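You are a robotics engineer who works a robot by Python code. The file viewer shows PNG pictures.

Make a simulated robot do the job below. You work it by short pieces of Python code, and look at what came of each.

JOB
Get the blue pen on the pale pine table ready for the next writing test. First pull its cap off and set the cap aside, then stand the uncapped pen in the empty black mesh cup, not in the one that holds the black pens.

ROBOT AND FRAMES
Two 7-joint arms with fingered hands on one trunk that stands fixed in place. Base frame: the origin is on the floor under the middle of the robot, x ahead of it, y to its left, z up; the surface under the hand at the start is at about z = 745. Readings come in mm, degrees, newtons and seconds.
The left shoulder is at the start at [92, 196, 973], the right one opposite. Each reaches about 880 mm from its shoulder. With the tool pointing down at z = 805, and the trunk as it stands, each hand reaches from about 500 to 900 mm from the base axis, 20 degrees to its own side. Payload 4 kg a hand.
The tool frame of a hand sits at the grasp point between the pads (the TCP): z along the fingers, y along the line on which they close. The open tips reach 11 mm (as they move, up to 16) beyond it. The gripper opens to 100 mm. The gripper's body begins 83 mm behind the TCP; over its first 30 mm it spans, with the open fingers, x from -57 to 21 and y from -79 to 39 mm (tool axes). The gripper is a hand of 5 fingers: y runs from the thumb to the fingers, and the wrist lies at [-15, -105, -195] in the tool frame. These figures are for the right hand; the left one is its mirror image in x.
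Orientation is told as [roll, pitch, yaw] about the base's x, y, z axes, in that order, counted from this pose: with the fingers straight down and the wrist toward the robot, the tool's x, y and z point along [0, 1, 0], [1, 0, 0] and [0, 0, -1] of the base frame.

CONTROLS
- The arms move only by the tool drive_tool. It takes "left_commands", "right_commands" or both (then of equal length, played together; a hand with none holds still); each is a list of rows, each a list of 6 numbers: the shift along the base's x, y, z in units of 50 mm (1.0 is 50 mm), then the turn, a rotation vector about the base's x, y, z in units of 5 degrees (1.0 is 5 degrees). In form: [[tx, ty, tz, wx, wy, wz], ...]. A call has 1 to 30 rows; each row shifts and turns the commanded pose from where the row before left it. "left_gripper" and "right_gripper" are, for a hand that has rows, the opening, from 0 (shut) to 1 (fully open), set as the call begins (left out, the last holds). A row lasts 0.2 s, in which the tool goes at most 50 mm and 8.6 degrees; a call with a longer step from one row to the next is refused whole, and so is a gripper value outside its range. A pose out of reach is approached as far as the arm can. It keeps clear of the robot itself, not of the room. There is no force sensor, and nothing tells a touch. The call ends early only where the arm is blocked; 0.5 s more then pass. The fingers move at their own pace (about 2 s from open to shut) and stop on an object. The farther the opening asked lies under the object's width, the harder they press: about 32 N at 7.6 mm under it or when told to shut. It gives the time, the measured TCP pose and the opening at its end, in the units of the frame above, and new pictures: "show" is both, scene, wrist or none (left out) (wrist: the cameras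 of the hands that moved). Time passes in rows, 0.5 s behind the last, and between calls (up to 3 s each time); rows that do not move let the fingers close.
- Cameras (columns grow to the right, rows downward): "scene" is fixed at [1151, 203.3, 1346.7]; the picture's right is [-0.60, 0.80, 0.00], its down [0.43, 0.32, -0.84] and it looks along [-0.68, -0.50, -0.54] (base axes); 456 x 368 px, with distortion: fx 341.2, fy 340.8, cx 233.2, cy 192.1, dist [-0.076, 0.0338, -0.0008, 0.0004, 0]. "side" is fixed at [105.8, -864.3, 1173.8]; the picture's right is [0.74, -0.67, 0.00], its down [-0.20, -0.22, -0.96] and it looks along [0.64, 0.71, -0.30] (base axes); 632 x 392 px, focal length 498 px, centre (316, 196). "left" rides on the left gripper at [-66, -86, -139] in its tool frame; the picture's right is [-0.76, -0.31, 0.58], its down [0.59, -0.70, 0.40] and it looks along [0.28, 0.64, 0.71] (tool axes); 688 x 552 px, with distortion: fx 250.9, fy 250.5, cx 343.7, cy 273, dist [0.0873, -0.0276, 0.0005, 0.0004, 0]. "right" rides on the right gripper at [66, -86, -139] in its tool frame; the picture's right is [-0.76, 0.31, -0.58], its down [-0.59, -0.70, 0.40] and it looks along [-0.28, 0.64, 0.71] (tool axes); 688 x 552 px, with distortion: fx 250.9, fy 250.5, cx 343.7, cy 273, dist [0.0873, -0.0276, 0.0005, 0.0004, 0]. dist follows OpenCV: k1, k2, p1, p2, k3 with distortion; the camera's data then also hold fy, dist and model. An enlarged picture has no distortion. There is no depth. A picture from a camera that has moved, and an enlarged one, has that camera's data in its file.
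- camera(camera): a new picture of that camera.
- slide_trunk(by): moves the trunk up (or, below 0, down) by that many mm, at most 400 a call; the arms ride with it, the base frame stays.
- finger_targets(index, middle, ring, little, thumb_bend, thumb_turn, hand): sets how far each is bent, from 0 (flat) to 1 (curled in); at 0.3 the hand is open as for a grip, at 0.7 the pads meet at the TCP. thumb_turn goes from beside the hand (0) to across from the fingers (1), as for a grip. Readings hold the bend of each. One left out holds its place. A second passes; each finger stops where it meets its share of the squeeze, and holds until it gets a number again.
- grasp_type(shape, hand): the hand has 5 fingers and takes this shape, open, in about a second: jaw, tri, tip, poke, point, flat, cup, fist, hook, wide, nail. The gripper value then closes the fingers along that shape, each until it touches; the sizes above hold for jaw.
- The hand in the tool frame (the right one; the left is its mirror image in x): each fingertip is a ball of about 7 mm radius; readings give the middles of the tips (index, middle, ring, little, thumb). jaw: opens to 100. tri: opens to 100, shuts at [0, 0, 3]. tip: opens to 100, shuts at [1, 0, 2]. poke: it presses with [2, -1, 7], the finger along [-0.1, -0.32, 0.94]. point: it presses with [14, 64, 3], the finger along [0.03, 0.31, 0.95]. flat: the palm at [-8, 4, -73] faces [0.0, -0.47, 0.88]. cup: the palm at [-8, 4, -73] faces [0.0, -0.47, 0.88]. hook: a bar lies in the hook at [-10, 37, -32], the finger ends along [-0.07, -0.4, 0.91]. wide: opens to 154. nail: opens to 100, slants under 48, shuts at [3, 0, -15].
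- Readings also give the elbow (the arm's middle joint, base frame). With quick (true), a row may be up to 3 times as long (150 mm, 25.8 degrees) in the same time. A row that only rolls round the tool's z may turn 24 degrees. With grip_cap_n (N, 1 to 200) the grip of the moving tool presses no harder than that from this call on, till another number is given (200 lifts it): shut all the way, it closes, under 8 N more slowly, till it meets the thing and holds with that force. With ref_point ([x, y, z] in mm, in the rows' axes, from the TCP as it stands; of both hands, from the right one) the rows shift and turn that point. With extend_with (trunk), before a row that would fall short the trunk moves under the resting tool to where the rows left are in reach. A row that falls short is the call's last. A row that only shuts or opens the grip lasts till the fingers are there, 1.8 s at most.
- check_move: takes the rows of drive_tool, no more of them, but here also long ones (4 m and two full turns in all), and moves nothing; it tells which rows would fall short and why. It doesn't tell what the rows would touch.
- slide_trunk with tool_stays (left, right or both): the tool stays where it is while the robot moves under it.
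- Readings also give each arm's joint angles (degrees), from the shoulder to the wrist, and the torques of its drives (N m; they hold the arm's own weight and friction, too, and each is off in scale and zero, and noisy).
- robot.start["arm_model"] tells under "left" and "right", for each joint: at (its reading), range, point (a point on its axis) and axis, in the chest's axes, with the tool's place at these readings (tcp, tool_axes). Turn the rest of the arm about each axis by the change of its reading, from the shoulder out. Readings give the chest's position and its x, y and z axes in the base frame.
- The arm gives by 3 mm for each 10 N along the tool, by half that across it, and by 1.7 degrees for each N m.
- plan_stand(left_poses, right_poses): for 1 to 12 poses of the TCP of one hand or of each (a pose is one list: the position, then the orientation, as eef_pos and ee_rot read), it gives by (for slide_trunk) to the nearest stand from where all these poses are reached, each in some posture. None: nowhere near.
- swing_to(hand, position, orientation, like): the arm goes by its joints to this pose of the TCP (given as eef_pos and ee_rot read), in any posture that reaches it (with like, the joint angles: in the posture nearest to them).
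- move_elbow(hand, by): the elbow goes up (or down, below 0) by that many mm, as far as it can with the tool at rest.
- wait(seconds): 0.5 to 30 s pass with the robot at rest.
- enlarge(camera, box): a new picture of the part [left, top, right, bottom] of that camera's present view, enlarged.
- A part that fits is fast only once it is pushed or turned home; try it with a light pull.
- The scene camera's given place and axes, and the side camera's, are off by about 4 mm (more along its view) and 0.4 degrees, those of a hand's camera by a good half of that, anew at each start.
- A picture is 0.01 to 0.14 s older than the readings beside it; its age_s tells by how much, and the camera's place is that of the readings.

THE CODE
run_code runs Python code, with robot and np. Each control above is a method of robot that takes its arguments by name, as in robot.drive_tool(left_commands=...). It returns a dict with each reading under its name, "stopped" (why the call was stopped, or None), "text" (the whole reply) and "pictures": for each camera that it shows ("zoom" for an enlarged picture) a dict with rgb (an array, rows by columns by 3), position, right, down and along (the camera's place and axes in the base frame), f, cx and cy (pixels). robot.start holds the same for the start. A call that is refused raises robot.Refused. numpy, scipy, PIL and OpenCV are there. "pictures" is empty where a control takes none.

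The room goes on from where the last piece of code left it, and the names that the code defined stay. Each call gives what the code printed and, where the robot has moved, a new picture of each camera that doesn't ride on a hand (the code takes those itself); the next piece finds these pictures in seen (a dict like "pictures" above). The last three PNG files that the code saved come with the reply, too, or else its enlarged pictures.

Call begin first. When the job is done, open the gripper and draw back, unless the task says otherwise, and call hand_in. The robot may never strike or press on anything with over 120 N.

Request:
begin()

```text
The code runs in /workdir/runs/start0.
t: 0.0
left_eef_pos: [519.9, -31.0, 1140.5]
left_ee_rot: [-0.1, 0.0, -0.1]
left_opening: 99.6
left_shape: jaw
left_bend: [0.3, 0.3, 0.3, 0.3, 0.3, 0.98]
left_fingertips: [[-4.9, 55.2, -0.4], [10.6, 57.3, 3.9], [28.6, 58.3, 0.7], [43.1, 52.7, -21.0], [0.2, -58.3, 2.4]]
left_joint angles: [133.0, 12.0, -62.0, 84.6, 78.7, -115.2, 68.2]
left_joint torques: [14.6, 1.03, 6.24, -1.49, -0.62, 0.29, -0.01]
left_elbow: [385.9, 240.0, 1149.4]
right_eef_pos: [327.9, -403.8, 1106.7]
right_ee_rot: [0.0, 0.0, 0.1]
right_opening: 99.9
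right_shape: jaw
right_bend: [0.3, 0.3, 0.3, 0.3, 0.3, 0.98]
right_fingertips: [[5.9, 54.7, 0.4], [-11.5, 56.6, 4.0], [-27.5, 56.7, 0.2], [-43.6, 53.0, -20.9], [-0.4, -57.7, 3.1]]
right_joint angles: [62.1, 127.8, -6.7, 112.3, 126.9, -82.2, 13.7]
right_joint torques: [-0.34, 8.36, 5.46, -4.19, -0.16, 0.71, -0.08]
right_elbow: [-41.1, -470.9, 1132.0]
trunk travel left (down, up): [-175.0, 572.0]
chest position: [73.4, -0.6, 978.0]
chest axes: [[0.97, 0.0004, -0.2431], [-0.0003, 1.0, 0.0001], [0.2431, 0.0, 0.97]]
at 0 s; pictures: scene, side
```

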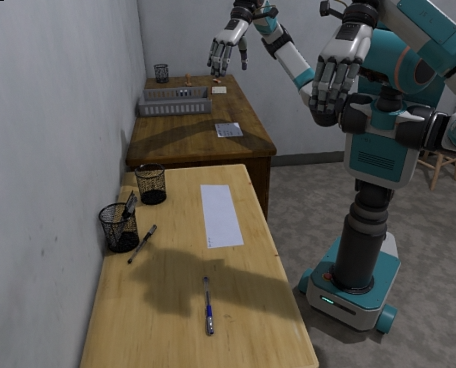

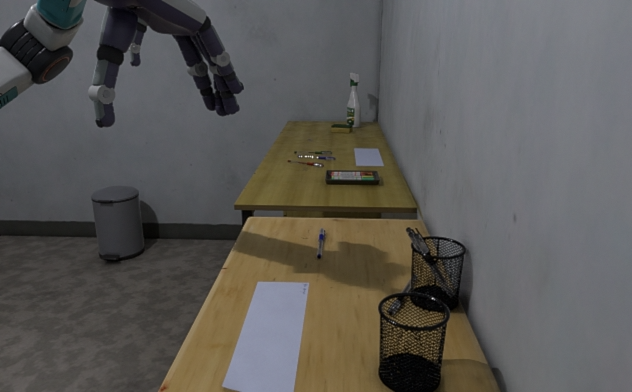

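```python
import numpy as np, json
from PIL import Image
print(robot.start.keys())
print(robot.start['arm_model'])
for k,v in robot.start['pictures'].items():
    print(k,{a:(b if a!='rgb' else b.shape) for a,b in v.items()})
r1=robot.enlarge(camera='scene',box=[170,265,250,345])
r2=robot.enlarge(camera='side',box=[290,215,355,270])
r3=robot.enlarge(camera='scene',box=[85,150,195,275])
for r in (r1,r2,r3):
    v=r['pictures']['zoom']; print({a:(b if a!='rgb' else b.shape) for a,b in v.items()})
```

```text
dict_keys(['stopped', 'text', 't', 'left_eef_pos', 'left_ee_rot', 'left_opening', 'left_shape', 'left_bend', 'left_fingertips', 'left_joint angles', 'left_joint torques', 'left_elbow', 'right_eef_pos', 'right_ee_rot', 'right_opening', 'right_shape', 'right_bend', 'right_fingertips', 'right_joint angles', 'right_joint torques', 'right_elbow', 'trunk travel left (down, up)', 'chest position', 'chest axes', 'pictures', 'arm_model'])
{'left': {'at': [133.03, 12.01, -61.97, 84.64, 78.73, -115.17, 68.16], 'range': [[-66.0, 170.0], [-23.0, 147.0], [-147.0, 147.0], [2.0, 144.0], [-164.0, 164.0], [-115.0, 115.0], [-172.0, 172.0]], 'point': [[19.6, 125.3, 0.2], [19.6, 196.3, 0.2], [93.2, 217.7, 68.9], [259.2, 241.5, 243.6], [269.3, 165.1, 316.1], [243.7, -15.9, 430.1], [286.4, -15.9, 395.6]], 'axis': [[0.0, -1.0, 0.0001], [-0.6826, 0.0001, 0.7308], [-0.7148, -0.2081, -0.6677], [0.674, -0.4598, -0.5783], [0.1191, 0.8401, -0.5292], [-0.5833, -0.3721, -0.722], [-0.7778, -0.0001, 0.6285]], 'slides': [False, False, False, False, False, False, False], 'tcp': [393.1, -30.9, 266.6], 'tool_axes': [[-0.0002, 1.0, -0.0001], [0.97, 0.0002, 0.243], [0.243, -0.0001, -0.97]]}, 'right': {'at': [62.13, 127.76, -6.66, 112.33, 126.92, -82.24, 13.69], 'range': [[-66.0, 170.0], [-23.0, 147.0], [-147.0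, 147.0], [2.0, 144.0], [-164.0, 164.0], [-115.0, 115.0], [-172.0, 172.0]], 'point': [[19.6, -125.1, 0.2], [19.6, -196.1, 0.2], [-36.2, -277.5, 29.7], [-149.7, -469.5, 123.9], [-86.7, -468.8, 208.9], [66.3, -418.2, 351.9], [109.0, -418.2, 317.4]], 'axis': [[0.0, -1.0, 0.0001], [-0.4671, -0.0001, -0.8842], [-0.5414, -0.7906, 0.2861], [-0.6402, 0.6082, 0.4693], [0.7098, 0.2348, 0.6641], [0.1497, -0.9716, 0.1835], [0.7778, 0.0011, -0.6285]], 'slides': [False, False, False, False, False, False, False], 'tcp': [215.6, -403.0, 188.4], 'tool_axes': [[-0.001, 1.0, 0.0006], [0.97, 0.0008, 0.2429], [0.2429, 0.0008, -0.97]]}}
scene {'position': array([1151. ,  203.3, 1346.7]), 'right': array([-0.5961,  0.8029,  0.    ]), 'down': array([ 0.4343,  0.3224, -0.8411]), 'along': array([-0.6753, -0.5013, -0.5409]), 'f': 341.2, 'cx': 233.2, 'cy': 192.1, 'fy': 340.8, 'dist': array([-0.076 ,  0.0338, -0.0008,  0.0004,  0.    ]), 'model': 'radial', 'age_s': 0.109, 'rgb': (368, 456, 3)}
right {'position': array([ 243.8, -336.3, 1246. ]), 'right': array([ 0.3067, -0.7571,  0.5767]), 'down': array([-0.7033, -0.5886, -0.3986]), 'along': array([ 0.6414, -0.2834, -0.713 ]), 'f': 250.9, 'cx': 343.7, 'cy': 273.0, 'fy': 250.5, 'dist': array([ 0.0873, -0.0276,  0.0005,  0.0004,  0.    ]), 'model': 'radial', 'age_s': 0.107, 'rgb': (552, 688, 3)}
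left {'position': array([ 432.4,  -96. , 1278. ]), 'right': array([-0.306 , -0.756 , -0.5786]), 'down': array([-0.7037,  0.589 , -0.3974]), 'along': array([ 0.6412,  0.2856, -0.7123]), 'f': 250.9, 'cx': 343.7, 'cy': 273.0, 'fy': 250.5, 'dist': array([ 0.0873, -0.0276,  0.0005,  0.0004,  0.    ]), 'model': 'radial', 'age_s': 0.108, 'rgb': (552, 688, 3)}
side {'position': array([ 105.8, -864.3, 1173.8]), 'right': array([ 0.7405, -0.6721,  0.    ]), 'down': array([-0.1984, -0.2186, -0.9554]), 'along': array([ 0.6421,  0.7075, -0.2952]), 'f': 498.0, 'cx': 316.0, 'cy': 196.0, 'age_s': 0.109, 'rgb': (392, 632, 3)}
{'position': array([1151. ,  203.3, 1346.7]), 'right': array([-0.5961,  0.8029,  0.    ]), 'down': array([ 0.4343,  0.3224, -0.8411]), 'along': array([-0.6753, -0.5013, -0.5409]), 'f': 1539.0, 'cx': 334.7, 'cy': -330.6, 'age_s': 0.109, 'rgb': (373, 456, 3)}
{'position': array([ 105.8, -864.3, 1173.8]), 'right': array([ 0.7405, -0.6721,  0.    ]), 'down': array([-0.1984, -0.2186, -0.9554]), 'along': array([ 0.6421,  0.7075, -0.2952]), 'f': 3549.4, 'cx': 269.7, 'cy': -135.4, 'age_s': 0.109, 'rgb': (392, 632, 3)}
{'position': array([1151. ,  203.3, 1346.7]), 'right': array([-0.5961,  0.8029,  0.    ]), 'down': array([ 0.4343,  0.3224, -0.8411]), 'along': array([-0.6753, -0.5013, -0.5409]), 'f': 998.2, 'cx': 504.7, 'cy': 125.0, 'age_s': 0.109, 'rgb': (373, 456, 3)}
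at 0 s; pictures: 002_zoom.png, 003_zoom.png, 004_zoom.png
```

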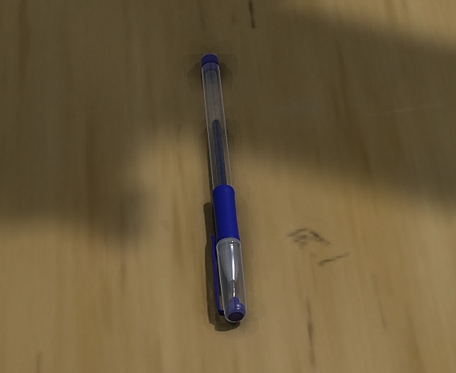

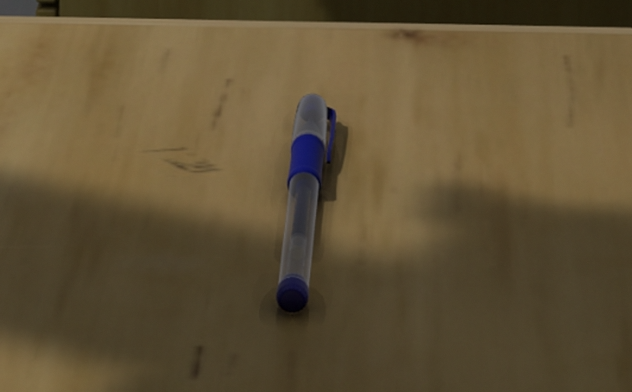

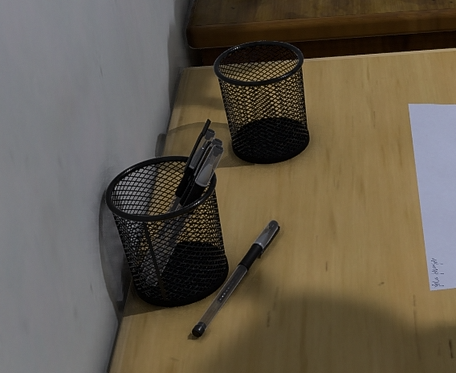

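```python
import cv2
from scipy.spatial.transform import Rotation as Rot
def ray(p,u,v):
    f=p['f']; fy=p.get('fy',f)
    if 'dist' in p:
        K=np.array([[f,0,p['cx']],[0,fy,p['cy']],[0,0,1]])
        xy=cv2.undistortPointsIter(np.array([[[u,v]]],float),K,np.array(p['dist']),None,None,(3,100,1e-9))[0,0]
    else: xy=np.array([(u-p['cx'])/f,(v-p['cy'])/fy])
    d=np.array(p['right'])*xy[0]+np.array(p['down'])*xy[1]+np.array(p['along'])
    return np.array(p['position'],float),d/np.linalg.norm(d)
def onz(p,u,v,z):
    o,d=ray(p,u,v); return o+d*(z-o[2])/d[2]
def tri(*obs):
    A=np.zeros((3,3));b=np.zeros(3);rs=[]
    for p,u,v in obs:
        o,d=ray(p,u,v);M=np.eye(3)-np.outer(d,d);A+=M;b+=M@o;rs.append((o,M))
    x=np.linalg.solve(A,b)
    return x,[round(float(np.linalg.norm(M@(x-o))),1) for o,M in rs]
def proj(p,X):
    X=np.array(X,float)-p['position']
    c=np.array([X@p['right'],X@p['down'],X@p['along']]); x,y=c[0]/c[2],c[1]/c[2]
    if 'dist' in p:
        k1,k2,p1,p2,k3=p['dist'];r2=x*x+y*y;s=1+k1*r2+k2*r2*r2+k3*r2**3
        x,y=x*s+2*p1*x*y+p2*(r2+2*x*x),y*s+p1*(r2+2*y*y)+2*p2*x*y
    return np.array([p['f']*x+p['cx'],p.get('fy',p['f'])*y+p['cy']])
np.set_printoptions(precision=1,suppress=True)
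z1=r1['pictures']['zoom'];z2=r2['pictures']['zoom'];z3=r3['pictures']['zoom']
print('tail',tri((z1,209,57),(z2,292,296)))
print('capend',tri((z1,235,313),(z2,312,101)))
print('grip back',tri((z1,223,192),(z2,304,180)))
print('cap mouth',tri((z1,228,245),(z2,309,143)))
for nm,(u,v) in dict(tail=(209,57),gb=(223,192),mouth=(228,245),end=(235,313)).items(): print(nm,onz(z1,u,v,750))
for nm,(u,v) in dict(tail=(292,296),gb=(304,180),mouth=(309,143),end=(312,101)).items(): print(nm,onz(z2,u,v,750))
S=robot.start['pictures']
print('cup empty rim',tri((z3,258,63),(S['side'],414,311)))
print('cup full rim',tri((z3,161,187),(S['side'],439,247)))
print('paper',tri((S['scene'],243,244),(S['side'],257,282)),tri((S['scene'],208,248),(S['side'],309,283)),tri((S['scene'],229,185),(S['side'],223,387)))
print('table corners',onz(S['scene'],245,165,745),onz(S['scene'],126,171,745),onz(S['side'],247,218,745),onz(S['side'],421,221,745))
Image.fromarray(S['left']['rgb']).save('l.png');Image.fromarray(S['right']['rgb']).save('r.png')
```

```text
tail (array([ 742.1, -176.9,  754.7]), [2.8, 2.8])
capend (array([848.3, -71.2, 757.1]), [2.9, 2.9])
grip back (array([ 802.4, -116.7,  755.7]), [2.8, 2.8])
cap mouth (array([823.5, -96.1, 756.3]), [2.7, 2.7])
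tail [ 741.  -181.7  750. ]
gb [ 801.2 -121.6  750. ]
mouth [ 822.1 -101.1  750. ]
end [846.8 -76.4 750. ]
tail [ 747.3 -167.1  750. ]
gb [ 810.  -104.4  750. ]
mouth [832.6 -82.4 750. ]
end [859.  -55.4 750. ]
cup empty rim (array([ 580.9, -531.7,  845.6]), [2.9, 2.9])
cup full rim (array([ 777.2, -433. ,  847. ]), [1.7, 1.7])
paper (array([ 587.7, -177.5,  749.1]), [4.5, 4.5]) (array([ 656.4, -242.1,  748.8]), [2.5, 2.5]) (array([ 379.6, -386. ,  750.9]), [0.7, 0.7])
table corners [ 223.7 -430.4  745. ] [ 518.4 -752.1  745. ] [780.3 140.9 745. ] [1090.8 -171.   745. ]
at 0 s; pictures: l.png, r.png
```

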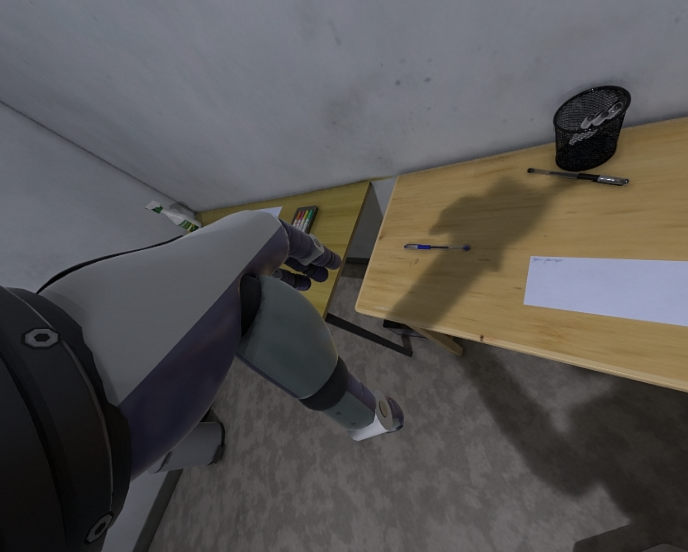

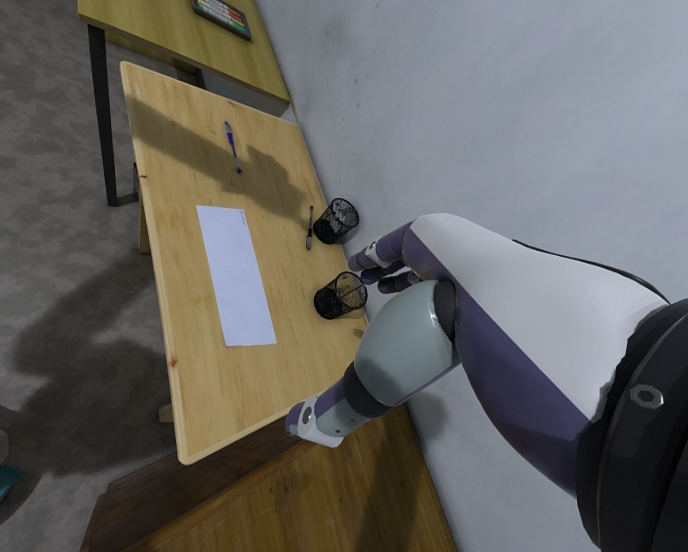

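```python
R0=np.array([[0,1,0],[1,0,0],[0,0,-1]],float).T
def rpy2R(r): return Rot.from_euler('xyz',r,degrees=True).as_matrix()@R0
def R2rpy(R): return Rot.from_matrix(R@R0.T).as_euler('xyz',degrees=True)
def rv(axis,deg):
    a=np.array(axis,float);return Rot.from_rotvec(a/np.linalg.norm(a)*np.radians(deg)).as_matrix()
ST=dict(robot.start)
def upd(r):
    for k,v in r.items():
        if k not in('pictures','text'): ST[k]=v
    if r.get('stopped'): print('STOPPED:',r['stopped'])
    return r
def pose(h): return np.array(ST[h+'_eef_pos'],float),rpy2R(ST[h+'_ee_rot'])
def rows(p0,Ra,p1,Rb,step=30,astep=6,n=None):
    d=np.array(p1,float)-p0; w=Rot.from_matrix(Rb@Ra.T).as_rotvec(degrees=True)
    if n is None: n=int(max(1,np.ceil(np.linalg.norm(d)/step),np.ceil(np.linalg.norm(w)/astep)))
    return [list(map(float,np.r_[d/n/50,w/n/5])) for _ in range(n)]
def st(h):
    print(h,'pos',np.array(ST[h+'_eef_pos']),'rot',np.array(ST[h+'_ee_rot']),'open',ST[h+'_opening'],ST[h+'_shape'],'\n  q',ST[h+'_joint angles'],'elbow',ST[h+'_elbow'],'\n  tips',ST[h+'_fingertips'],'bend',ST[h+'_bend'],'\n  tq',ST[h+'_joint torques'])
def move(h,p=None,R=None,step=30,astep=6,grip=None,**kw):
    p0,Ra=pose(h)
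    if p is None:p=p0
    if R is None:R=Ra
    rs=rows(p0,Ra,p,R,step,astep)
    r=None
    for i in range(0,len(rs),30):
        a={h+'_commands':rs[i:i+30]}
        if grip is not None and i==0:a[h+'_gripper']=grip
        r=upd(robot.drive_tool(**a,**kw))
        if r.get('stopped'):break
    return r
def chk(h,p,R,step=30,astep=6):
    p0,Ra=pose(h); rs=rows(p0,Ra,p,R,step,astep)
    if len(rs)>30: rs=rows(p0,Ra,p,R,n=30)
    return robot.check_move(**{h+'_commands':rs})['text']
def save(pic,name):
    Image.fromarray(pic['rgb']).save(name)
def cam(c,name=None):
    p=robot.camera(camera=c)['pictures'][c]
    if name: save(p,name)
    return p
def zoom(c,box,name=None):
    p=robot.enlarge(camera=c,box=[int(round(b)) for b in box])['pictures']['zoom']
    if name: save(p,name)
    return p
u=np.array([106.2,105.7,0]);u/=np.linalg.norm(u)
T=np.array([742.1,-176.9,752])
g=T+35*u
print(g)
print(robot.plan_stand(right_poses=[[*g,0,0,-45],[g[0],g[1],850,0,0,-45]])['text'])
print(chk('right',[g[0],g[1],860],rpy2R([0,0,-45])))
print(chk('right',[g[0],g[1],755],rpy2R([0,0,-45])))
print(chk('left',[520,200,1080],rpy2R([0,0,0])))
```

```text
[ 766.9 -152.2  752. ]
by: -100.0
right hand would fall short: row 17, 18, 19 (row 17: joint 2 at its end (1 is at the shoulder); short by 24.0 mm and 2.0 degrees; another posture of the arm reaches the last pose; with extend_with the robot looks for a place from which the rows are in reach)
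right fingertips at the last pose, as now bent (base frame): [[810.0, -187.0, 861.0], [800.0, -200.0, 857.0], [788.0, -212.0, 861.0], [774.0, -220.0, 882.0], [726.0, -111.0, 858.0]]
right hand would fall short: row 19, 20, 21 (row 19: joint 1, 2 at its end (1 is at the shoulder); short by 27.0 mm and 2.0 degrees; another posture of the arm reaches the last pose; with extend_with the robot looks for a place from which the rows are in reach)
right fingertips at the last pose, as now bent (base frame): [[810.0, -186.0, 758.0], [799.0, -199.0, 754.0], [787.0, -211.0, 758.0], [774.0, -219.0, 779.0], [726.0, -110.0, 755.0]]
every row is in reach
left fingertips at the last pose, as now bent (base frame): [[574.0, 194.0, 1080.0], [576.0, 211.0, 1076.0], [577.0, 228.0, 1080.0], [572.0, 243.0, 1101.0], [461.0, 200.0, 1077.0]]
at 0 s; pictures: scene, side
```

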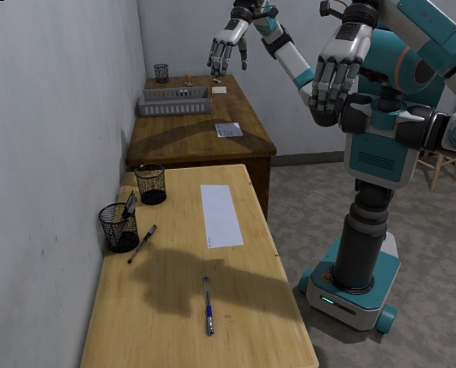

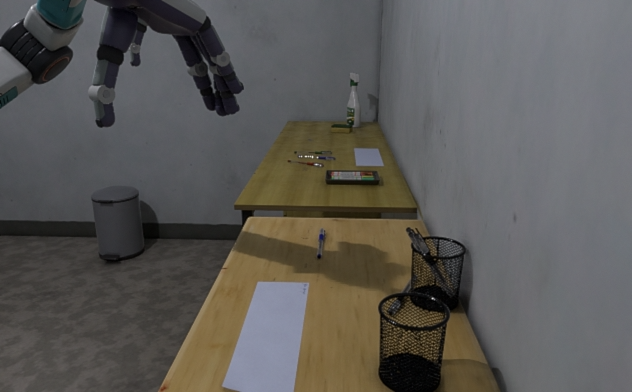

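```python
from scipy.optimize import least_squares
AM=robot.start['arm_model']
def fk(h,q,chest=None):
    m=AM[h]; Rr=np.eye(3); t=np.zeros(3); pts=[]
    for i in range(7):
        a=np.array(m['axis'][i]);p=np.array(m['point'][i])
        pts.append(Rr@p+t)
        Ri=rv(a,q[i]-m['at'][i]); ti=p-Ri@p
        t=Rr@ti+t; Rr=Rr@Ri
    P=Rr@np.array(m['tcp'])+t; Rt=Rr@np.array(m['tool_axes']).T
    cp,cR=chest if chest is not None else (np.array(ST['chest position']),np.array(ST['chest axes']).T)
    return cR@P+cp,cR@Rt,[cR@x+cp for x in pts]
def ik(h,p,R,q0,chest=None,w=0.02):
    lo,hi=np.array(AM[h]['range']).T
    q0=np.clip(q0,lo+1,hi-1)
    def f(q):
        P,Rt,_=fk(h,q,chest)
        return np.r_[P-p,Rot.from_matrix(Rt@R.T).as_rotvec(degrees=True)*3,w*(q-q0)]
    s=least_squares(f,q0,bounds=(lo,hi),max_nfev=60)
    return s.x,np.linalg.norm(s.fun[:6])
def iks(h,p,R,chest=None,n=12,seed=0):
    lo,hi=np.array(AM[h]['range']).T; rg=np.random.default_rng(seed); out=[]
    for i in range(n):
        q,e=ik(h,np.array(p,float),R,lo+(hi-lo)*(.1+.8*rg.random(7)),chest,w=0.003)
        if e<1.5: out.append((min((q-lo).min(),(hi-q).min()),q,fk(h,q,chest)[2][3]))
    out.sort(key=lambda x:-x[0]); return out
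for h in('left','right'):
    P,Rt,pts=fk(h,ST[h+'_joint angles']);print(h,P,R2rpy(Rt),np.array(pts))
for o in iks('right',g,rpy2R([0,0,-45])):print(o)
r=move('left',[520,200,1100]);st('left')
print(ST['chest position'],ST['chest axes'])
```

```text
left [ 519.9  -31.2 1140.7] [0.  0.  0.1] [[  92.4  124.7  973.4]
 [  92.4  195.7  973.4]
 [ 180.5  217.1 1022.2]
 [ 384.1  240.9 1151.1]
 [ 411.6  164.5 1219. ]
 [ 414.8  -16.5 1335.7]
 [ 447.8  -16.4 1291.8]]
right [ 328.6 -403.8 1108.3] [ 0.1  0.  -0. ] [[  92.5 -125.7  973.4]
 [  92.5 -196.7  973.4]
 [  45.6 -278.1 1015.6]
 [ -41.6 -470.  1134.7]
 [  40.2 -469.4 1201.8]
 [ 223.5 -419.  1303.2]
 [ 256.6 -419.  1259.3]]
(np.float64(29.619626220274043), array([ 103.1,   18.8,  -93.4,   60.9, -126. ,   85.4,  -90.1]), array([ 427.2, -278.2,  966.5]))
(np.float64(29.026206951549014), array([ 114.9,   15.6, -118. ,   60.9,   73.5,  -74.1,   95.6]), array([ 426.9, -262.9, 1023.2]))
(np.float64(25.108360991690674), array([  97.3,   18.5,  -81.7,   60.9, -135.5,   89.9,  -94. ]), array([ 425.7, -277.1,  938.7]))
(np.float64(20.599908049580577), array([ 90.6,  16.8, -67.7,  61. ,  32.6, -94.4,  80.4]), array([ 422.7, -268.7,  906.5]))
(np.float64(15.770442691206881), array([ 80.1,   9.6, -42.6,  61. ,   9.1, -99.2,  67.7]), array([ 414. , -233.5,  855. ]))
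(np.float64(15.37506487024244), array([ 76.8,   5.4, -32.6,  61. ,  -1.2, -99.6,  61.9]), array([ 409.4, -212.5,  839.1]))
(np.float64(7.221252370185368), array([ 123.7,    8.7, -139.8,   60.9,  -87.7,   62.3,  -82.8]), array([ 422.6, -228.8, 1066.7]))
(np.float64(1.0658141036401503e-13), array([  73.9,  -23. ,   21. ,   60.9,  124.8,   84.8, -145.2]), array([383.7, -72.6, 837.1]))
left pos [ 519.5  200.9 1099.3] rot [-0.1  0.  -0.1] open 99.6 jaw 
  q [139.2, 51.1, -77.2, 103.8, 91.7, -101.4, 52.8] elbow [281.4, 446.3, 1114.4] 
  tips [[-4.9, 55.2, -0.4], [10.6, 57.3, 3.9], [28.6, 58.3, 0.7], [43.1, 52.7, -21.0], [0.2, -58.3, 2.4]] bend [0.3, 0.3, 0.3, 0.3, 0.3, 0.98] 
  tq [12.43, -5.23, 6.47, -3.79, -0.64, 0.31, 0.03]
[73.4, -0.5, 977.9] [[0.97, 0.0003, -0.2432], [-0.0003, 1.0, 0.0], [0.2432, 0.0001, 0.97]]
at 2 s; pictures: scene, side
```

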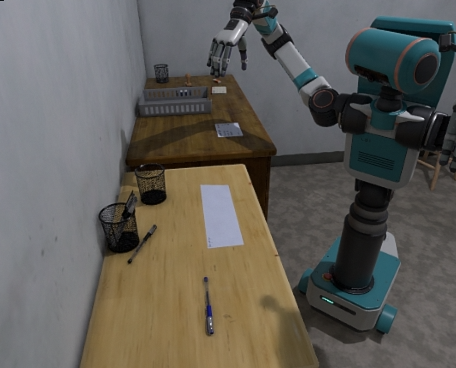

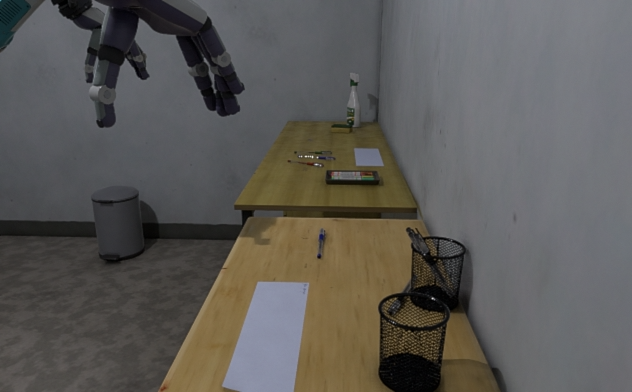

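```python
nw=np.array([0.712,-0.702,0])
hov=np.array([g[0],g[1],900.]);Rg=rpy2R([0,0,-45])
qh,e=ik('right',hov,Rg,np.array([114.9,15.6,-110,60.9,73.5,-74.1,95.6]));print(qh,e)
q0=np.array(ST['right_joint angles'])
for s in np.linspace(0,1,9):
    P,Rt,pts=fk('right',q0+(qh-q0)*s);print(round(s,2),P,R2rpy(Rt),'wall gap',round(897-P@nw),'elbow',pts[3],'wrist',pts[5])
print(chk('right',[600,-250,1000],rpy2R([0,0,-20])))
```

```text
[ 124.4   15.2 -109.3   56.    77.1  -85.6   83.9] 0.0044921235391246735
0.0 [ 328.6 -403.8 1108.7] [ 0.  -0.   0.1] wall gap 380 elbow [ -41.3 -470.2 1134.4] wrist [ 223.4 -419.1 1303.5]
0.12 [ 376.5 -449.6 1065. ] [17.4  1.  -7.9] wall gap 313 elbow [   2.5 -515.  1069.3] wrist [ 265.6 -507.7 1248.2]
0.25 [ 442.5 -460.4 1006.1] [ 30.2   8.  -12.4] wall gap 259 elbow [  67.2 -537.7 1014.8] wrist [ 338.8 -551.2 1180. ]
0.38 [ 516.9 -432.5  946.7] [ 36.8  17.4 -14.1] wall gap 225 elbow [ 145.2 -537.   978.4] wrist [ 430.9 -543.5 1118.6]
0.5 [ 587.1 -374.8  896.7] [ 36.3  26.2 -16.2] wall gap 216 elbow [ 226.8 -513.8  964.3] wrist [ 523.7 -489.1 1076.1]
0.62 [ 644.7 -304.2  861.4] [ 28.5  31.2 -21.6] wall gap 224 elbow [ 301.9 -470.2  972.6] wrist [ 601.1 -401.1 1056.2]
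0.75 [ 690.2 -238.5  844.6] [ 16.1  29.2 -30.6] wall gap 238 elbow [ 361.7 -410.1  999.5] wrist [ 653.4 -296.1 1055.7]
0.88 [ 729.8 -188.5  853.7] [  5.1  18.4 -39.2] wall gap 245 elbow [ 399.9 -338.  1038.6] wrist [ 679.2 -188.8 1069.7]
1.0 [ 766.9 -152.2  900. ] [  0.  -0. -45.] wall gap 244 elbow [ 413.5 -258.9 1082. ] wrist [ 681.9  -88.4 1094.9]
every row is in reach
right fingertips at the last pose, as now bent (base frame): [[654.0, -263.0, 1002.0], [650.0, -279.0, 998.0], [645.0, -295.0, 1002.0], [636.0, -308.0, 1023.0], [546.0, -230.0, 998.0]]
at 2 s; pictures: scene, side
```

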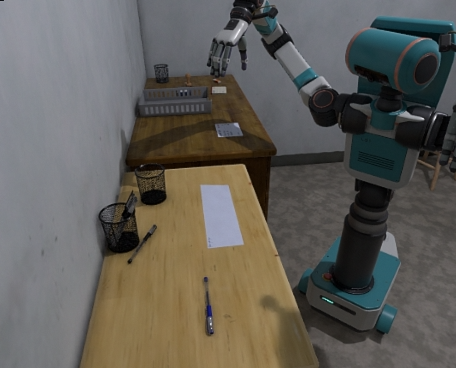

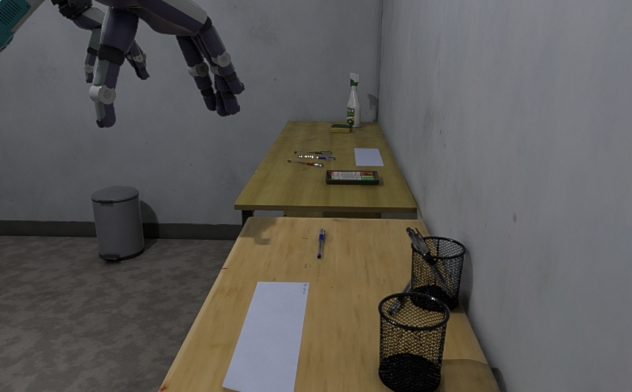

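```python
r=move('right',[600,-250,1000],rpy2R([0,0,-20]));st('right')
print(chk('right',hov,Rg))
q0=np.array(ST['right_joint angles'])
for s in np.linspace(0,1,6):
    P,Rt,pts=fk('right',q0+(qh-q0)*s);print(round(s,2),P,R2rpy(Rt),'wall gap',round(897-P@nw),'elbow',pts[3],'wrist',pts[5])
```

```text
right pos [ 601.2 -249.1 1001.2] rot [  0.3  -0.1 -20.1] open 99.9 jaw 
  q [-14.2, 137.5, 43.6, 102.0, 96.8, -69.0, 67.5] elbow [236.7, -413.8, 1200.8] 
  tips [[5.9, 54.7, 0.4], [-11.5, 56.6, 4.0], [-27.5, 56.7, 0.2], [-43.6, 53.0, -20.9], [-0.4, -57.7, 3.1]] bend [0.3, 0.3, 0.3, 0.3, 0.3, 0.98] 
  tq [13.73, 5.83, 6.21, -4.27, -0.72, 0.35, -0.04]
right hand would fall short: row 5, 6, 7, 8 (row 5: joint 2 at its end (1 is at the shoulder); short by 7.0 mm and 1.0 degrees; another posture of the arm reaches the last pose; with extend_with the robot looks for a place from which the rows are in reach)
right fingertips at the last pose, as now bent (base frame): [[809.0, -187.0, 900.0], [799.0, -201.0, 896.0], [787.0, -213.0, 900.0], [773.0, -221.0, 921.0], [725.0, -112.0, 897.0]]
0.0 [ 601.2 -249.6 1001.6] [  0.2  -0.  -20.1] wall gap 294 elbow [ 238.2 -412.9 1198.4] wrist [ 497.1 -227.9 1196.3]
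0.2 [ 543.6 -522.   991.8] [ 18.    6.1 -54.7] wall gap 143 elbow [ 123.2 -509.7 1113.9] wrist [ 433.6 -495.5 1182.7]
0.4 [ 530.8 -572.1  824.5] [ 26.7  28.6 -65.5] wall gap 117 elbow [ 126.2 -539.5  971.1] wrist [ 433.9 -602.8 1021.7]
0.6 [ 621.8 -419.9  714.6] [ 24.8  42.4 -57.8] wall gap 160 elbow [ 243.2 -495.6  892.4] wrist [ 560.8 -502.2  911.4]
0.8 [ 708.4 -238.   745.1] [ 13.2  33.3 -48.3] wall gap 226 elbow [ 373.9 -392.9  943.3] wrist [ 674.  -288.   958.6]
1.0 [ 766.8 -152.6  900.2] [  0.  -0. -45.] wall gap 244 elbow [ 413.3 -259.1 1082.1] wrist [ 681.8  -88.8 1095. ]
at 5 s; pictures: scene, side
```

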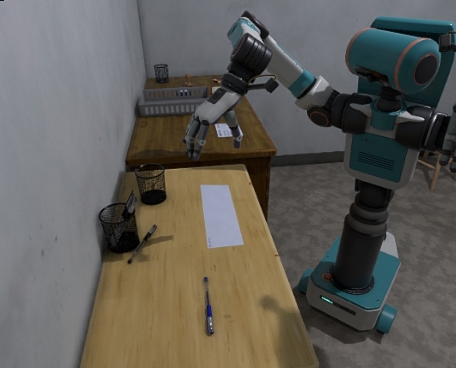

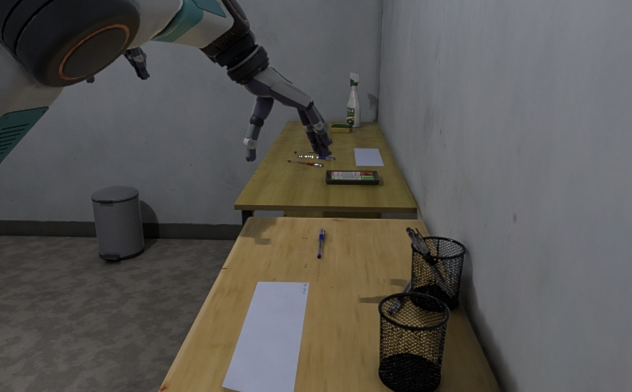

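```python
r=move('right',[330,-420,1090],rpy2R([0,0,0]));st('right')
mid=np.array([540,-260,1030.]);Rm=rpy2R([0,0,-10])
qm,e=ik('right',mid,Rm,np.array([125,50,-95,100,85,-90,60.]));print(qm,e)
q0=np.array(ST['right_joint angles'])
for s in np.linspace(0,1,7):
    P,Rt,pts=fk('right',q0+(qm-q0)*s);print(round(s,2),P,R2rpy(Rt),'wall gap',round(897-P@nw),'elbow',pts[3],'wrist',pts[5])
```

```text
right pos [ 330.6 -421.9 1089.3] rot [-0.1  0.  -0.1] open 99.9 jaw 
  q [47.5, 92.7, 32.4, 112.8, 104.5, -115.1, 26.8] elbow [95.6, -537.2, 1010.5] 
  tips [[5.9, 54.7, 0.4], [-11.5, 56.6, 4.0], [-27.5, 56.7, 0.2], [-43.6, 53.0, -20.9], [-0.4, -57.7, 3.1]] bend [0.3, 0.3, 0.3, 0.3, 0.3, 0.98] 
  tq [3.15, 12.57, 4.24, -1.9, -0.26, 0.72, -0.09]
[138.2  60.1 -86.8 110.   85.3 -96.   57.7] 0.002086061232686793
0.0 [ 329.5 -422.3 1091.2] [-0.2 -0.  -0. ] wall gap 366 elbow [  96.5 -539.  1013.1] wrist [ 224.2 -436.7 1286.1]
0.17 [ 368.2 -416.4 1063.5] [ 7.2  1.  -2.7] wall gap 342 elbow [ 119.9 -540.1  987.6] wrist [ 264.6 -451.  1256.7]
0.33 [ 411.8 -392.8 1043.1] [11.9  2.4 -3.4] wall gap 328 elbow [ 153.4 -536.1  975.5] wrist [ 311.5 -441.6 1235. ]
0.5 [ 453.9 -355.7 1031.5] [13.3  3.6 -3.4] wall gap 324 elbow [ 190.6 -527.3  979.9] wrist [ 357.3 -409.4 1224. ]
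0.67 [ 489.8 -313.8 1026.9] [11.4  4.  -3.9] wall gap 328 elbow [ 224.2 -514.1 1001.3] wrist [ 394.6 -360.5 1221.9]
0.83 [ 518.1 -278.1 1026.6] [ 6.6  3.  -5.9] wall gap 333 elbow [ 247.6 -497.7 1037.5] wrist [ 419.8 -305.4 1223.7]
1.0 [ 540. -260. 1030.] [ -0.   0. -10.] wall gap 330 elbow [ 255.6 -479.2 1083.8] wrist [ 433.8 -256.5 1224.9]
at 8 s; pictures: scene, side
```

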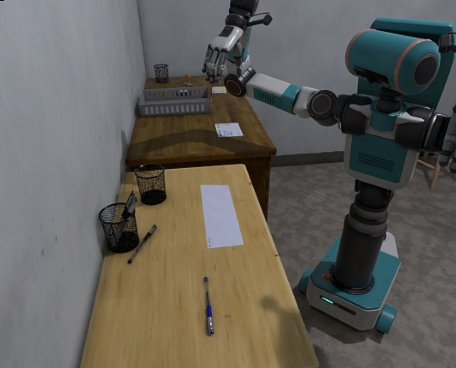

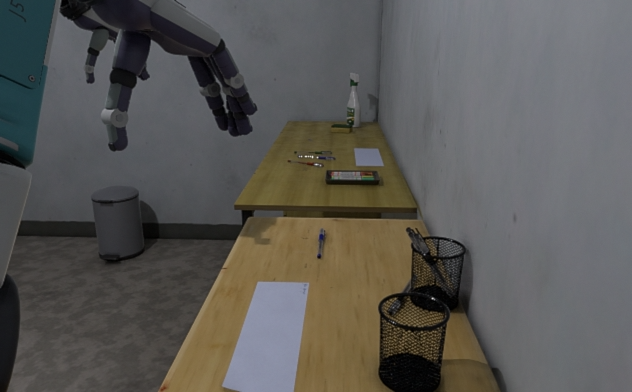

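```python
r=upd(robot.swing_to(hand='right',position=list(map(float,mid)),orientation=[0,0,-10],like=list(map(float,qm))));st('right')
print(chk('right',hov,Rg))
print(chk('right',[g[0],g[1],755],Rg))
```

```text
right pos [ 539.3 -260.4 1030. ] rot [  0.3  -0.2 -10.2] open 99.9 jaw 
  q [133.9, 60.1, -82.0, 110.3, 83.7, -97.6, 57.7] elbow [262.2, -479.1, 1075.6] 
  tips [[5.9, 54.7, 0.4], [-11.5, 56.6, 4.0], [-27.5, 56.7, 0.2], [-43.6, 53.0, -20.9], [-0.4, -57.7, 3.1]] bend [0.3, 0.3, 0.3, 0.3, 0.3, 0.98] 
  tq [13.22, -5.28, 7.01, -2.56, -0.58, 0.32, -0.06]
every row is in reach
right fingertips at the last pose, as now bent (base frame): [[811.0, -186.0, 900.0], [801.0, -200.0, 896.0], [789.0, -212.0, 900.0], [775.0, -220.0, 921.0], [727.0, -111.0, 897.0]]
every row is in reach
right fingertips at the last pose, as now bent (base frame): [[811.0, -187.0, 754.0], [800.0, -200.0, 750.0], [788.0, -212.0, 754.0], [775.0, -220.0, 775.0], [726.0, -111.0, 752.0]]
at 13 s; pictures: scene, side
```

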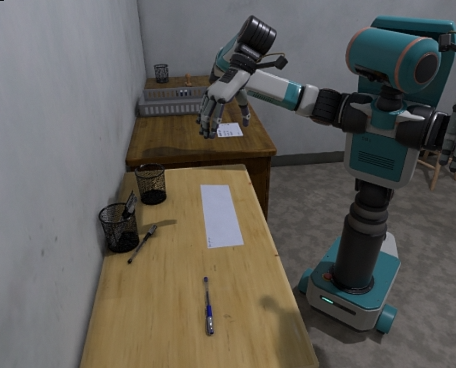

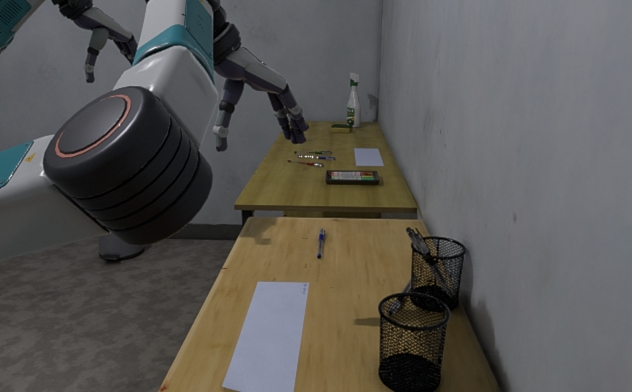

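```python
pA=cam('right')
r=move('right',[g[0],g[1],850],Rg);st('right')
pB=cam('right','a.png')
r=upd(robot.grasp_type(shape='tri',hand='right'));st('right')
def grip(h,v,n=1,**kw):
    return upd(robot.drive_tool(**{h+'_commands':[[0]*6]*n,h+'_gripper':v},**kw))
grip('right',0.3);st('right')
grip('right',0.1);st('right')
pC=cam('right','b.png')
c=proj(S['scene'],[g[0],g[1],860])
zc=zoom('scene',[c[0]-50,c[1]-50,c[0]+50,c[1]+30],'c.png')
```

```text
right pos [ 768.9 -149.6  850.3] rot [ -0.6   0.2 -44.4] open 99.9 jaw 
  q [113.9, 17.2, -95.5, 58.1, 62.6, -89.7, 84.1] elbow [425.9, -269.9, 1025.9] 
  tips [[5.9, 54.7, 0.4], [-11.5, 56.6, 4.0], [-27.5, 56.7, 0.2], [-43.6, 53.0, -20.9], [-0.4, -57.7, 3.1]] bend [0.3, 0.3, 0.3, 0.3, 0.3, 0.98] 
  tq [22.69, 0.2, 6.28, -0.75, -0.79, 0.01, -0.07]
right pos [ 768.7 -151.   850.9] rot [ -0.6   0.2 -44.5] open 99.9 tri 
  q [113.9, 17.4, -95.5, 58.2, 62.5, -89.6, 84.1] elbow [425.1, -270.9, 1027.9] 
  tips [[8.8, 54.6, 0.4], [-8.3, 57.1, 4.0], [-24.0, -16.0, -35.3], [-34.8, -13.2, -39.8], [-0.4, -57.7, 3.1]] bend [0.31, 0.3, 0.91, 0.9, 0.29, 0.98] 
  tq [22.65, 0.13, 6.32, -0.96, -0.73, 0.11, -0.1]
right pos [ 766.9 -152.   851.4] rot [ -0.5   0.1 -44.5] open 29.3 tri 
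  q [114.1, 17.8, -96.5, 59.0, 63.2, -89.2, 84.9] elbow [423.8, -271.6, 1032.7] 
  tips [[9.3, 21.7, 3.8], [-8.8, 22.5, 4.0], [-24.0, -17.3, -40.3], [-32.4, -15.7, -49.7], [-0.4, -22.5, 2.6]] bend [0.58, 0.58, 0.93, 0.95, 0.58, 1.0] 
  tq [21.43, -0.54, 5.78, -1.0, -0.6, 0.09, -0.09]
right pos [ 768.2 -153.5  850.5] rot [ -0.6   0.2 -44.5] open 11.5 tri 
  q [114.0, 17.7, -96.5, 58.6, 63.2, -89.1, 84.4] elbow [422.0, -271.6, 1030.6] 
  tips [[8.3, 12.2, 3.7], [-9.1, 12.4, 4.4], [-22.7, -16.6, -40.0], [-32.8, -15.8, -49.2], [0.6, -12.7, 3.0]] bend [0.67, 0.66, 0.93, 0.96, 0.67, 1.0] 
  tq [22.37, -0.64, 6.46, -0.9, -0.72, 0.13, -0.11]
at 23 s; pictures: scene, side, a.png, b.png, c.png
```

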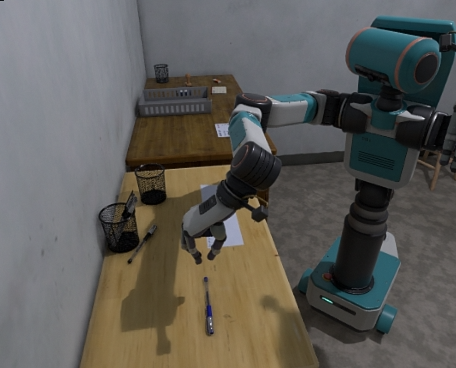

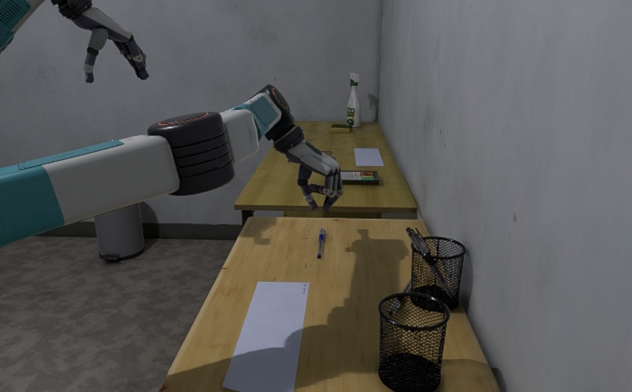

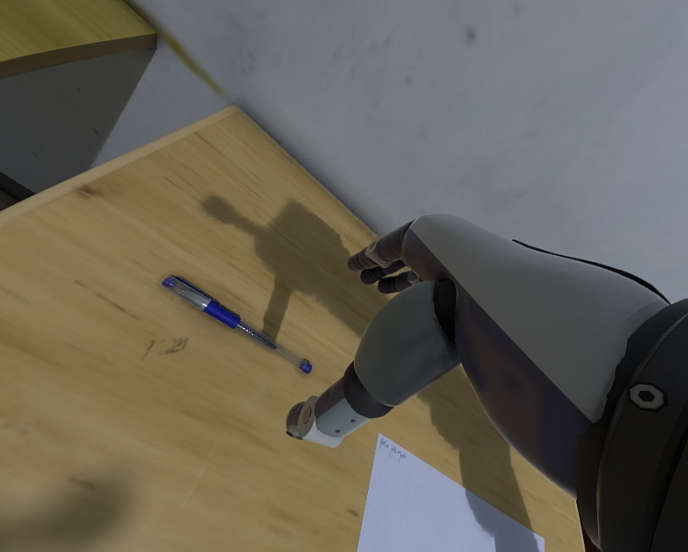

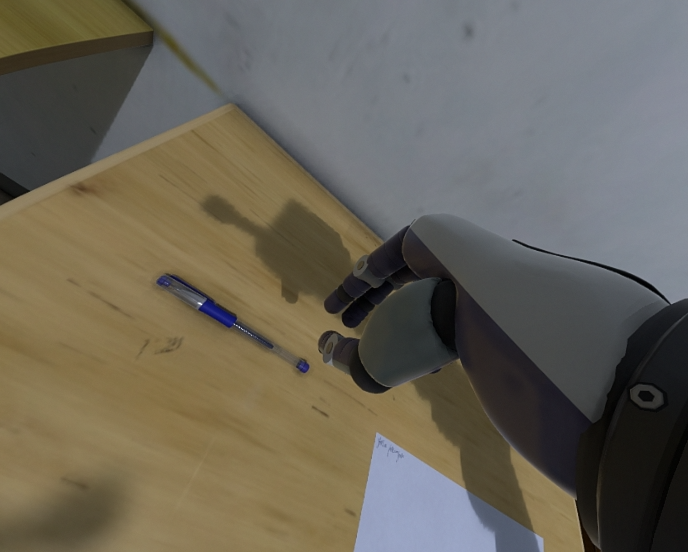

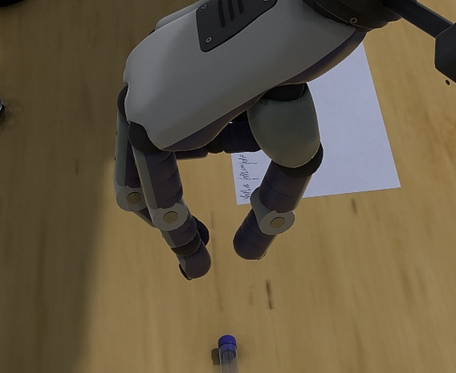

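```python
grip('right',0.3)
def zpts(c,pts,m=15,name=None,pic=None):
    p=pic or cam(c)
    uv=np.array([proj(p,x) for x in pts]);lo=uv.min(0)-m;hi=uv.max(0)+m
    H,W=p['rgb'].shape[:2]
    return zoom(c,[max(0,lo[0]),max(0,lo[1]),min(W,hi[0]),min(H,hi[1])],name)
Ec=T+150*u
zA=zpts('right',[T,Ec],name='a.png');st('right')
r=move('right',[g[0]+45,g[1]+5,800],Rg);st('right')
zB=zpts('right',[T,Ec],name='b.png')
r=move('right',[g[0]-15,g[1]+15,795],Rg);st('right')
zC=zpts('right',[T,Ec],name='c.png')
```

```text
right pos [ 767.1 -153.   850.5] rot [ -0.6   0.2 -44.5] open 28.0 tri 
  q [113.9, 17.9, -96.4, 58.9, 63.1, -89.1, 84.6] elbow [423.6, -272.5, 1030.2] 
  tips [[9.0, 22.4, 3.9], [-8.1, 22.3, 3.5], [-22.7, -16.6, -40.0], [-32.8, -15.8, -49.2], [-0.3, -23.7, 2.4]] bend [0.58, 0.58, 0.93, 0.96, 0.59, 1.0] 
  tq [22.75, -0.65, 6.37, -1.25, -0.68, 0.04, -0.13]
right pos [ 811.8 -148.3  798.9] rot [  0.1   0.1 -45. ] open 28.0 tri 
  q [107.7, 7.9, -96.2, 37.6, 60.7, -80.1, 77.9] elbow [436.2, -214.0, 995.5] 
  tips [[9.0, 22.4, 3.9], [-8.1, 22.3, 3.5], [-22.7, -16.6, -40.0], [-32.8, -15.8, -49.2], [-0.3, -23.7, 2.4]] bend [0.58, 0.58, 0.93, 0.96, 0.59, 1.0] 
  tq [23.89, -0.09, 4.16, -0.34, -0.75, 0.24, -0.05]
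right pos [ 752.7 -134.7  794.4] rot [  0.3  -0.3 -44.9] open 28.1 tri 
  q [109.7, 19.1, -98.0, 66.0, 60.1, -87.8, 93.3] elbow [424.8, -279.4, 1004.8] 
  tips [[9.0, 22.4, 3.9], [-8.1, 22.3, 3.5], [-22.7, -16.6, -40.0], [-32.8, -15.8, -49.2], [-0.3, -23.7, 2.4]] bend [0.58, 0.58, 0.93, 0.96, 0.59, 1.0] 
  tq [23.16, -0.38, 7.02, -0.93, -0.65, -0.12, -0.13]
at 26 s; pictures: scene, side, a.png, b.png, c.png
```

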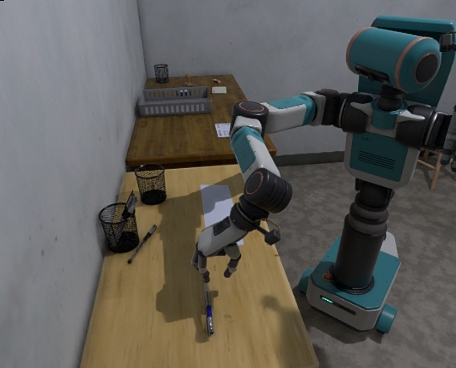

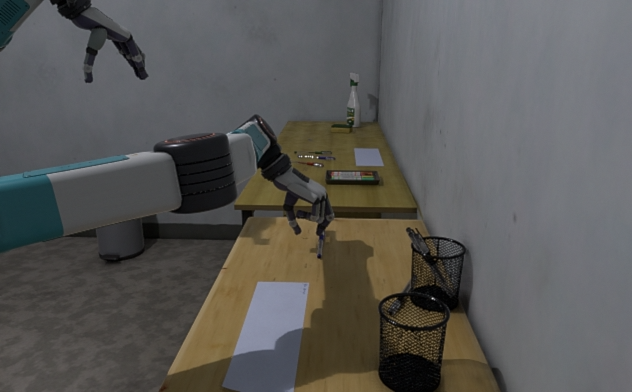

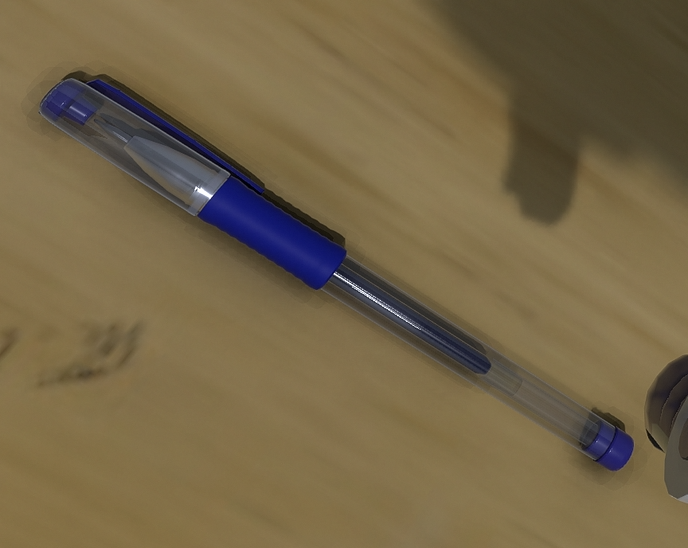

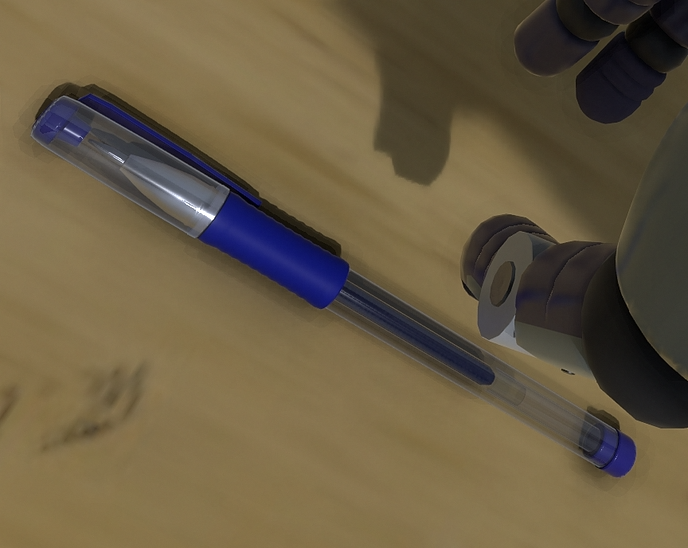

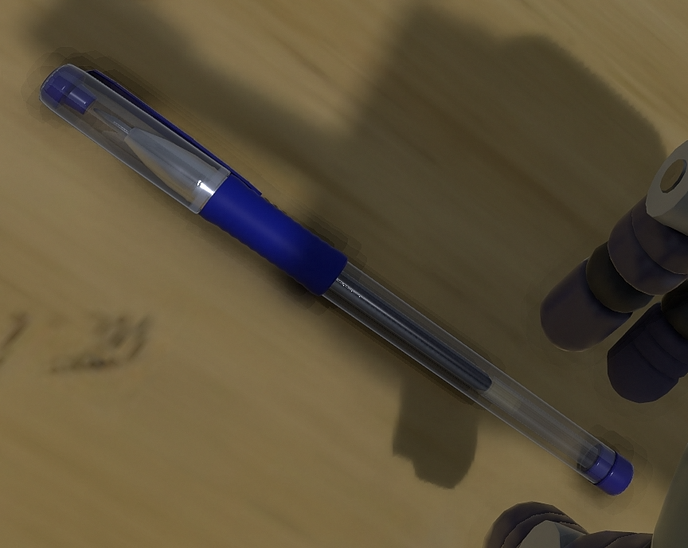

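```python
F=dict(tail=[(625,455),(629,461),(624,480)],cone=[(130,140),(127,160),(130,132)],ink=[(489,368),(493,379),(490,386)],end=[(51,96),(44,115),(50,80)],mouth=[(213,194),(214,213),(215,193)],gb=[(333,269),(337,285),(334,277)])
PP={}
for k,v in F.items():
    x,e=tri(*[(z,*a) for z,a in zip((zA,zB,zC),v)]);PP[k]=x;print(k,x,e,[onz(z,*a,753) for z,a in zip((zA,zB,zC),v)])
def tipsW(h):
    p,R=pose(h);return np.array(ST[h+'_fingertips'])@R.T+p
from PIL import ImageDraw
def mark(pic,pts,name,rad=7,col=(255,0,0)):
    im=Image.fromarray(pic['rgb']).copy();d=ImageDraw.Draw(im)
    for X in pts:
        c=proj(pic,X);r=rad*pic['f']/((np.array(X)-pic['position'])@pic['along'])
        d.ellipse([c[0]-r,c[1]-r,c[0]+r,c[1]+r],outline=col)
    im.save(name)
tw=tipsW('right')[[0,1,4]]
z=zpts('right',tw,25);mark(z,tw,'a.png');zh0=z
z=zpts('scene',tw,14);mark(z,tw,'b.png');zs0=z
z=zpts('side',tw,14);mark(z,tw,'c.png');zd0=z;tw0=tw
print([proj(zh0,x) for x in tw],[proj(zs0,x) for x in tw],[proj(zd0,x) for x in tw])
```

```text
tail [ 741.5 -174.2  753.4] [1.3, 1.0, 0.5] [array([ 742. , -175.7,  753. ]), array([ 740.6, -173.7,  753. ]), array([ 741.7, -173.8,  753. ])]
cone [834.7 -81.7 755.5] [1.2, 0.8, 0.4] [array([836.7, -82.7, 753. ]), array([834.5, -81.9, 753. ]), array([835.7, -82.3, 753. ])]
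ink [ 770.5 -146.1  752.9] [1.2, 1.0, 0.2] [array([ 771.3, -147.1,  753. ]), array([ 769.9, -145.2,  753. ]), array([ 770.4, -145.8,  753. ])]
end [845.9 -69.5 755.6] [0.9, 0.7, 0.3] [array([847.9, -70.3, 753. ]), array([846. , -69.6, 753. ]), array([847.3, -69.9, 753. ])]
mouth [821.  -95.3 754.9] [1.2, 0.8, 0.4] [array([822.6, -96.3, 753. ]), array([820.5, -95.4, 753. ]), array([821.5, -95.9, 753. ])]
gb [ 800.4 -116.3  753.7] [1.2, 0.8, 0.4] [array([ 801.5, -117.3,  753. ]), array([ 799.8, -116.1,  753. ]), array([ 800.4, -116.3,  753. ])]
[array([329.1, 123.7]), array([414.4, 185.4]), array([274.3, 428.7])] [array([137.1, 213.6]), array([131.3, 158. ]), array([329. , 158.1])] [array([460.5, 175.8]), array([456.1, 211.8]), array([180.9, 184.7])]
at 26 s; pictures: a.png, b.png, c.png
```

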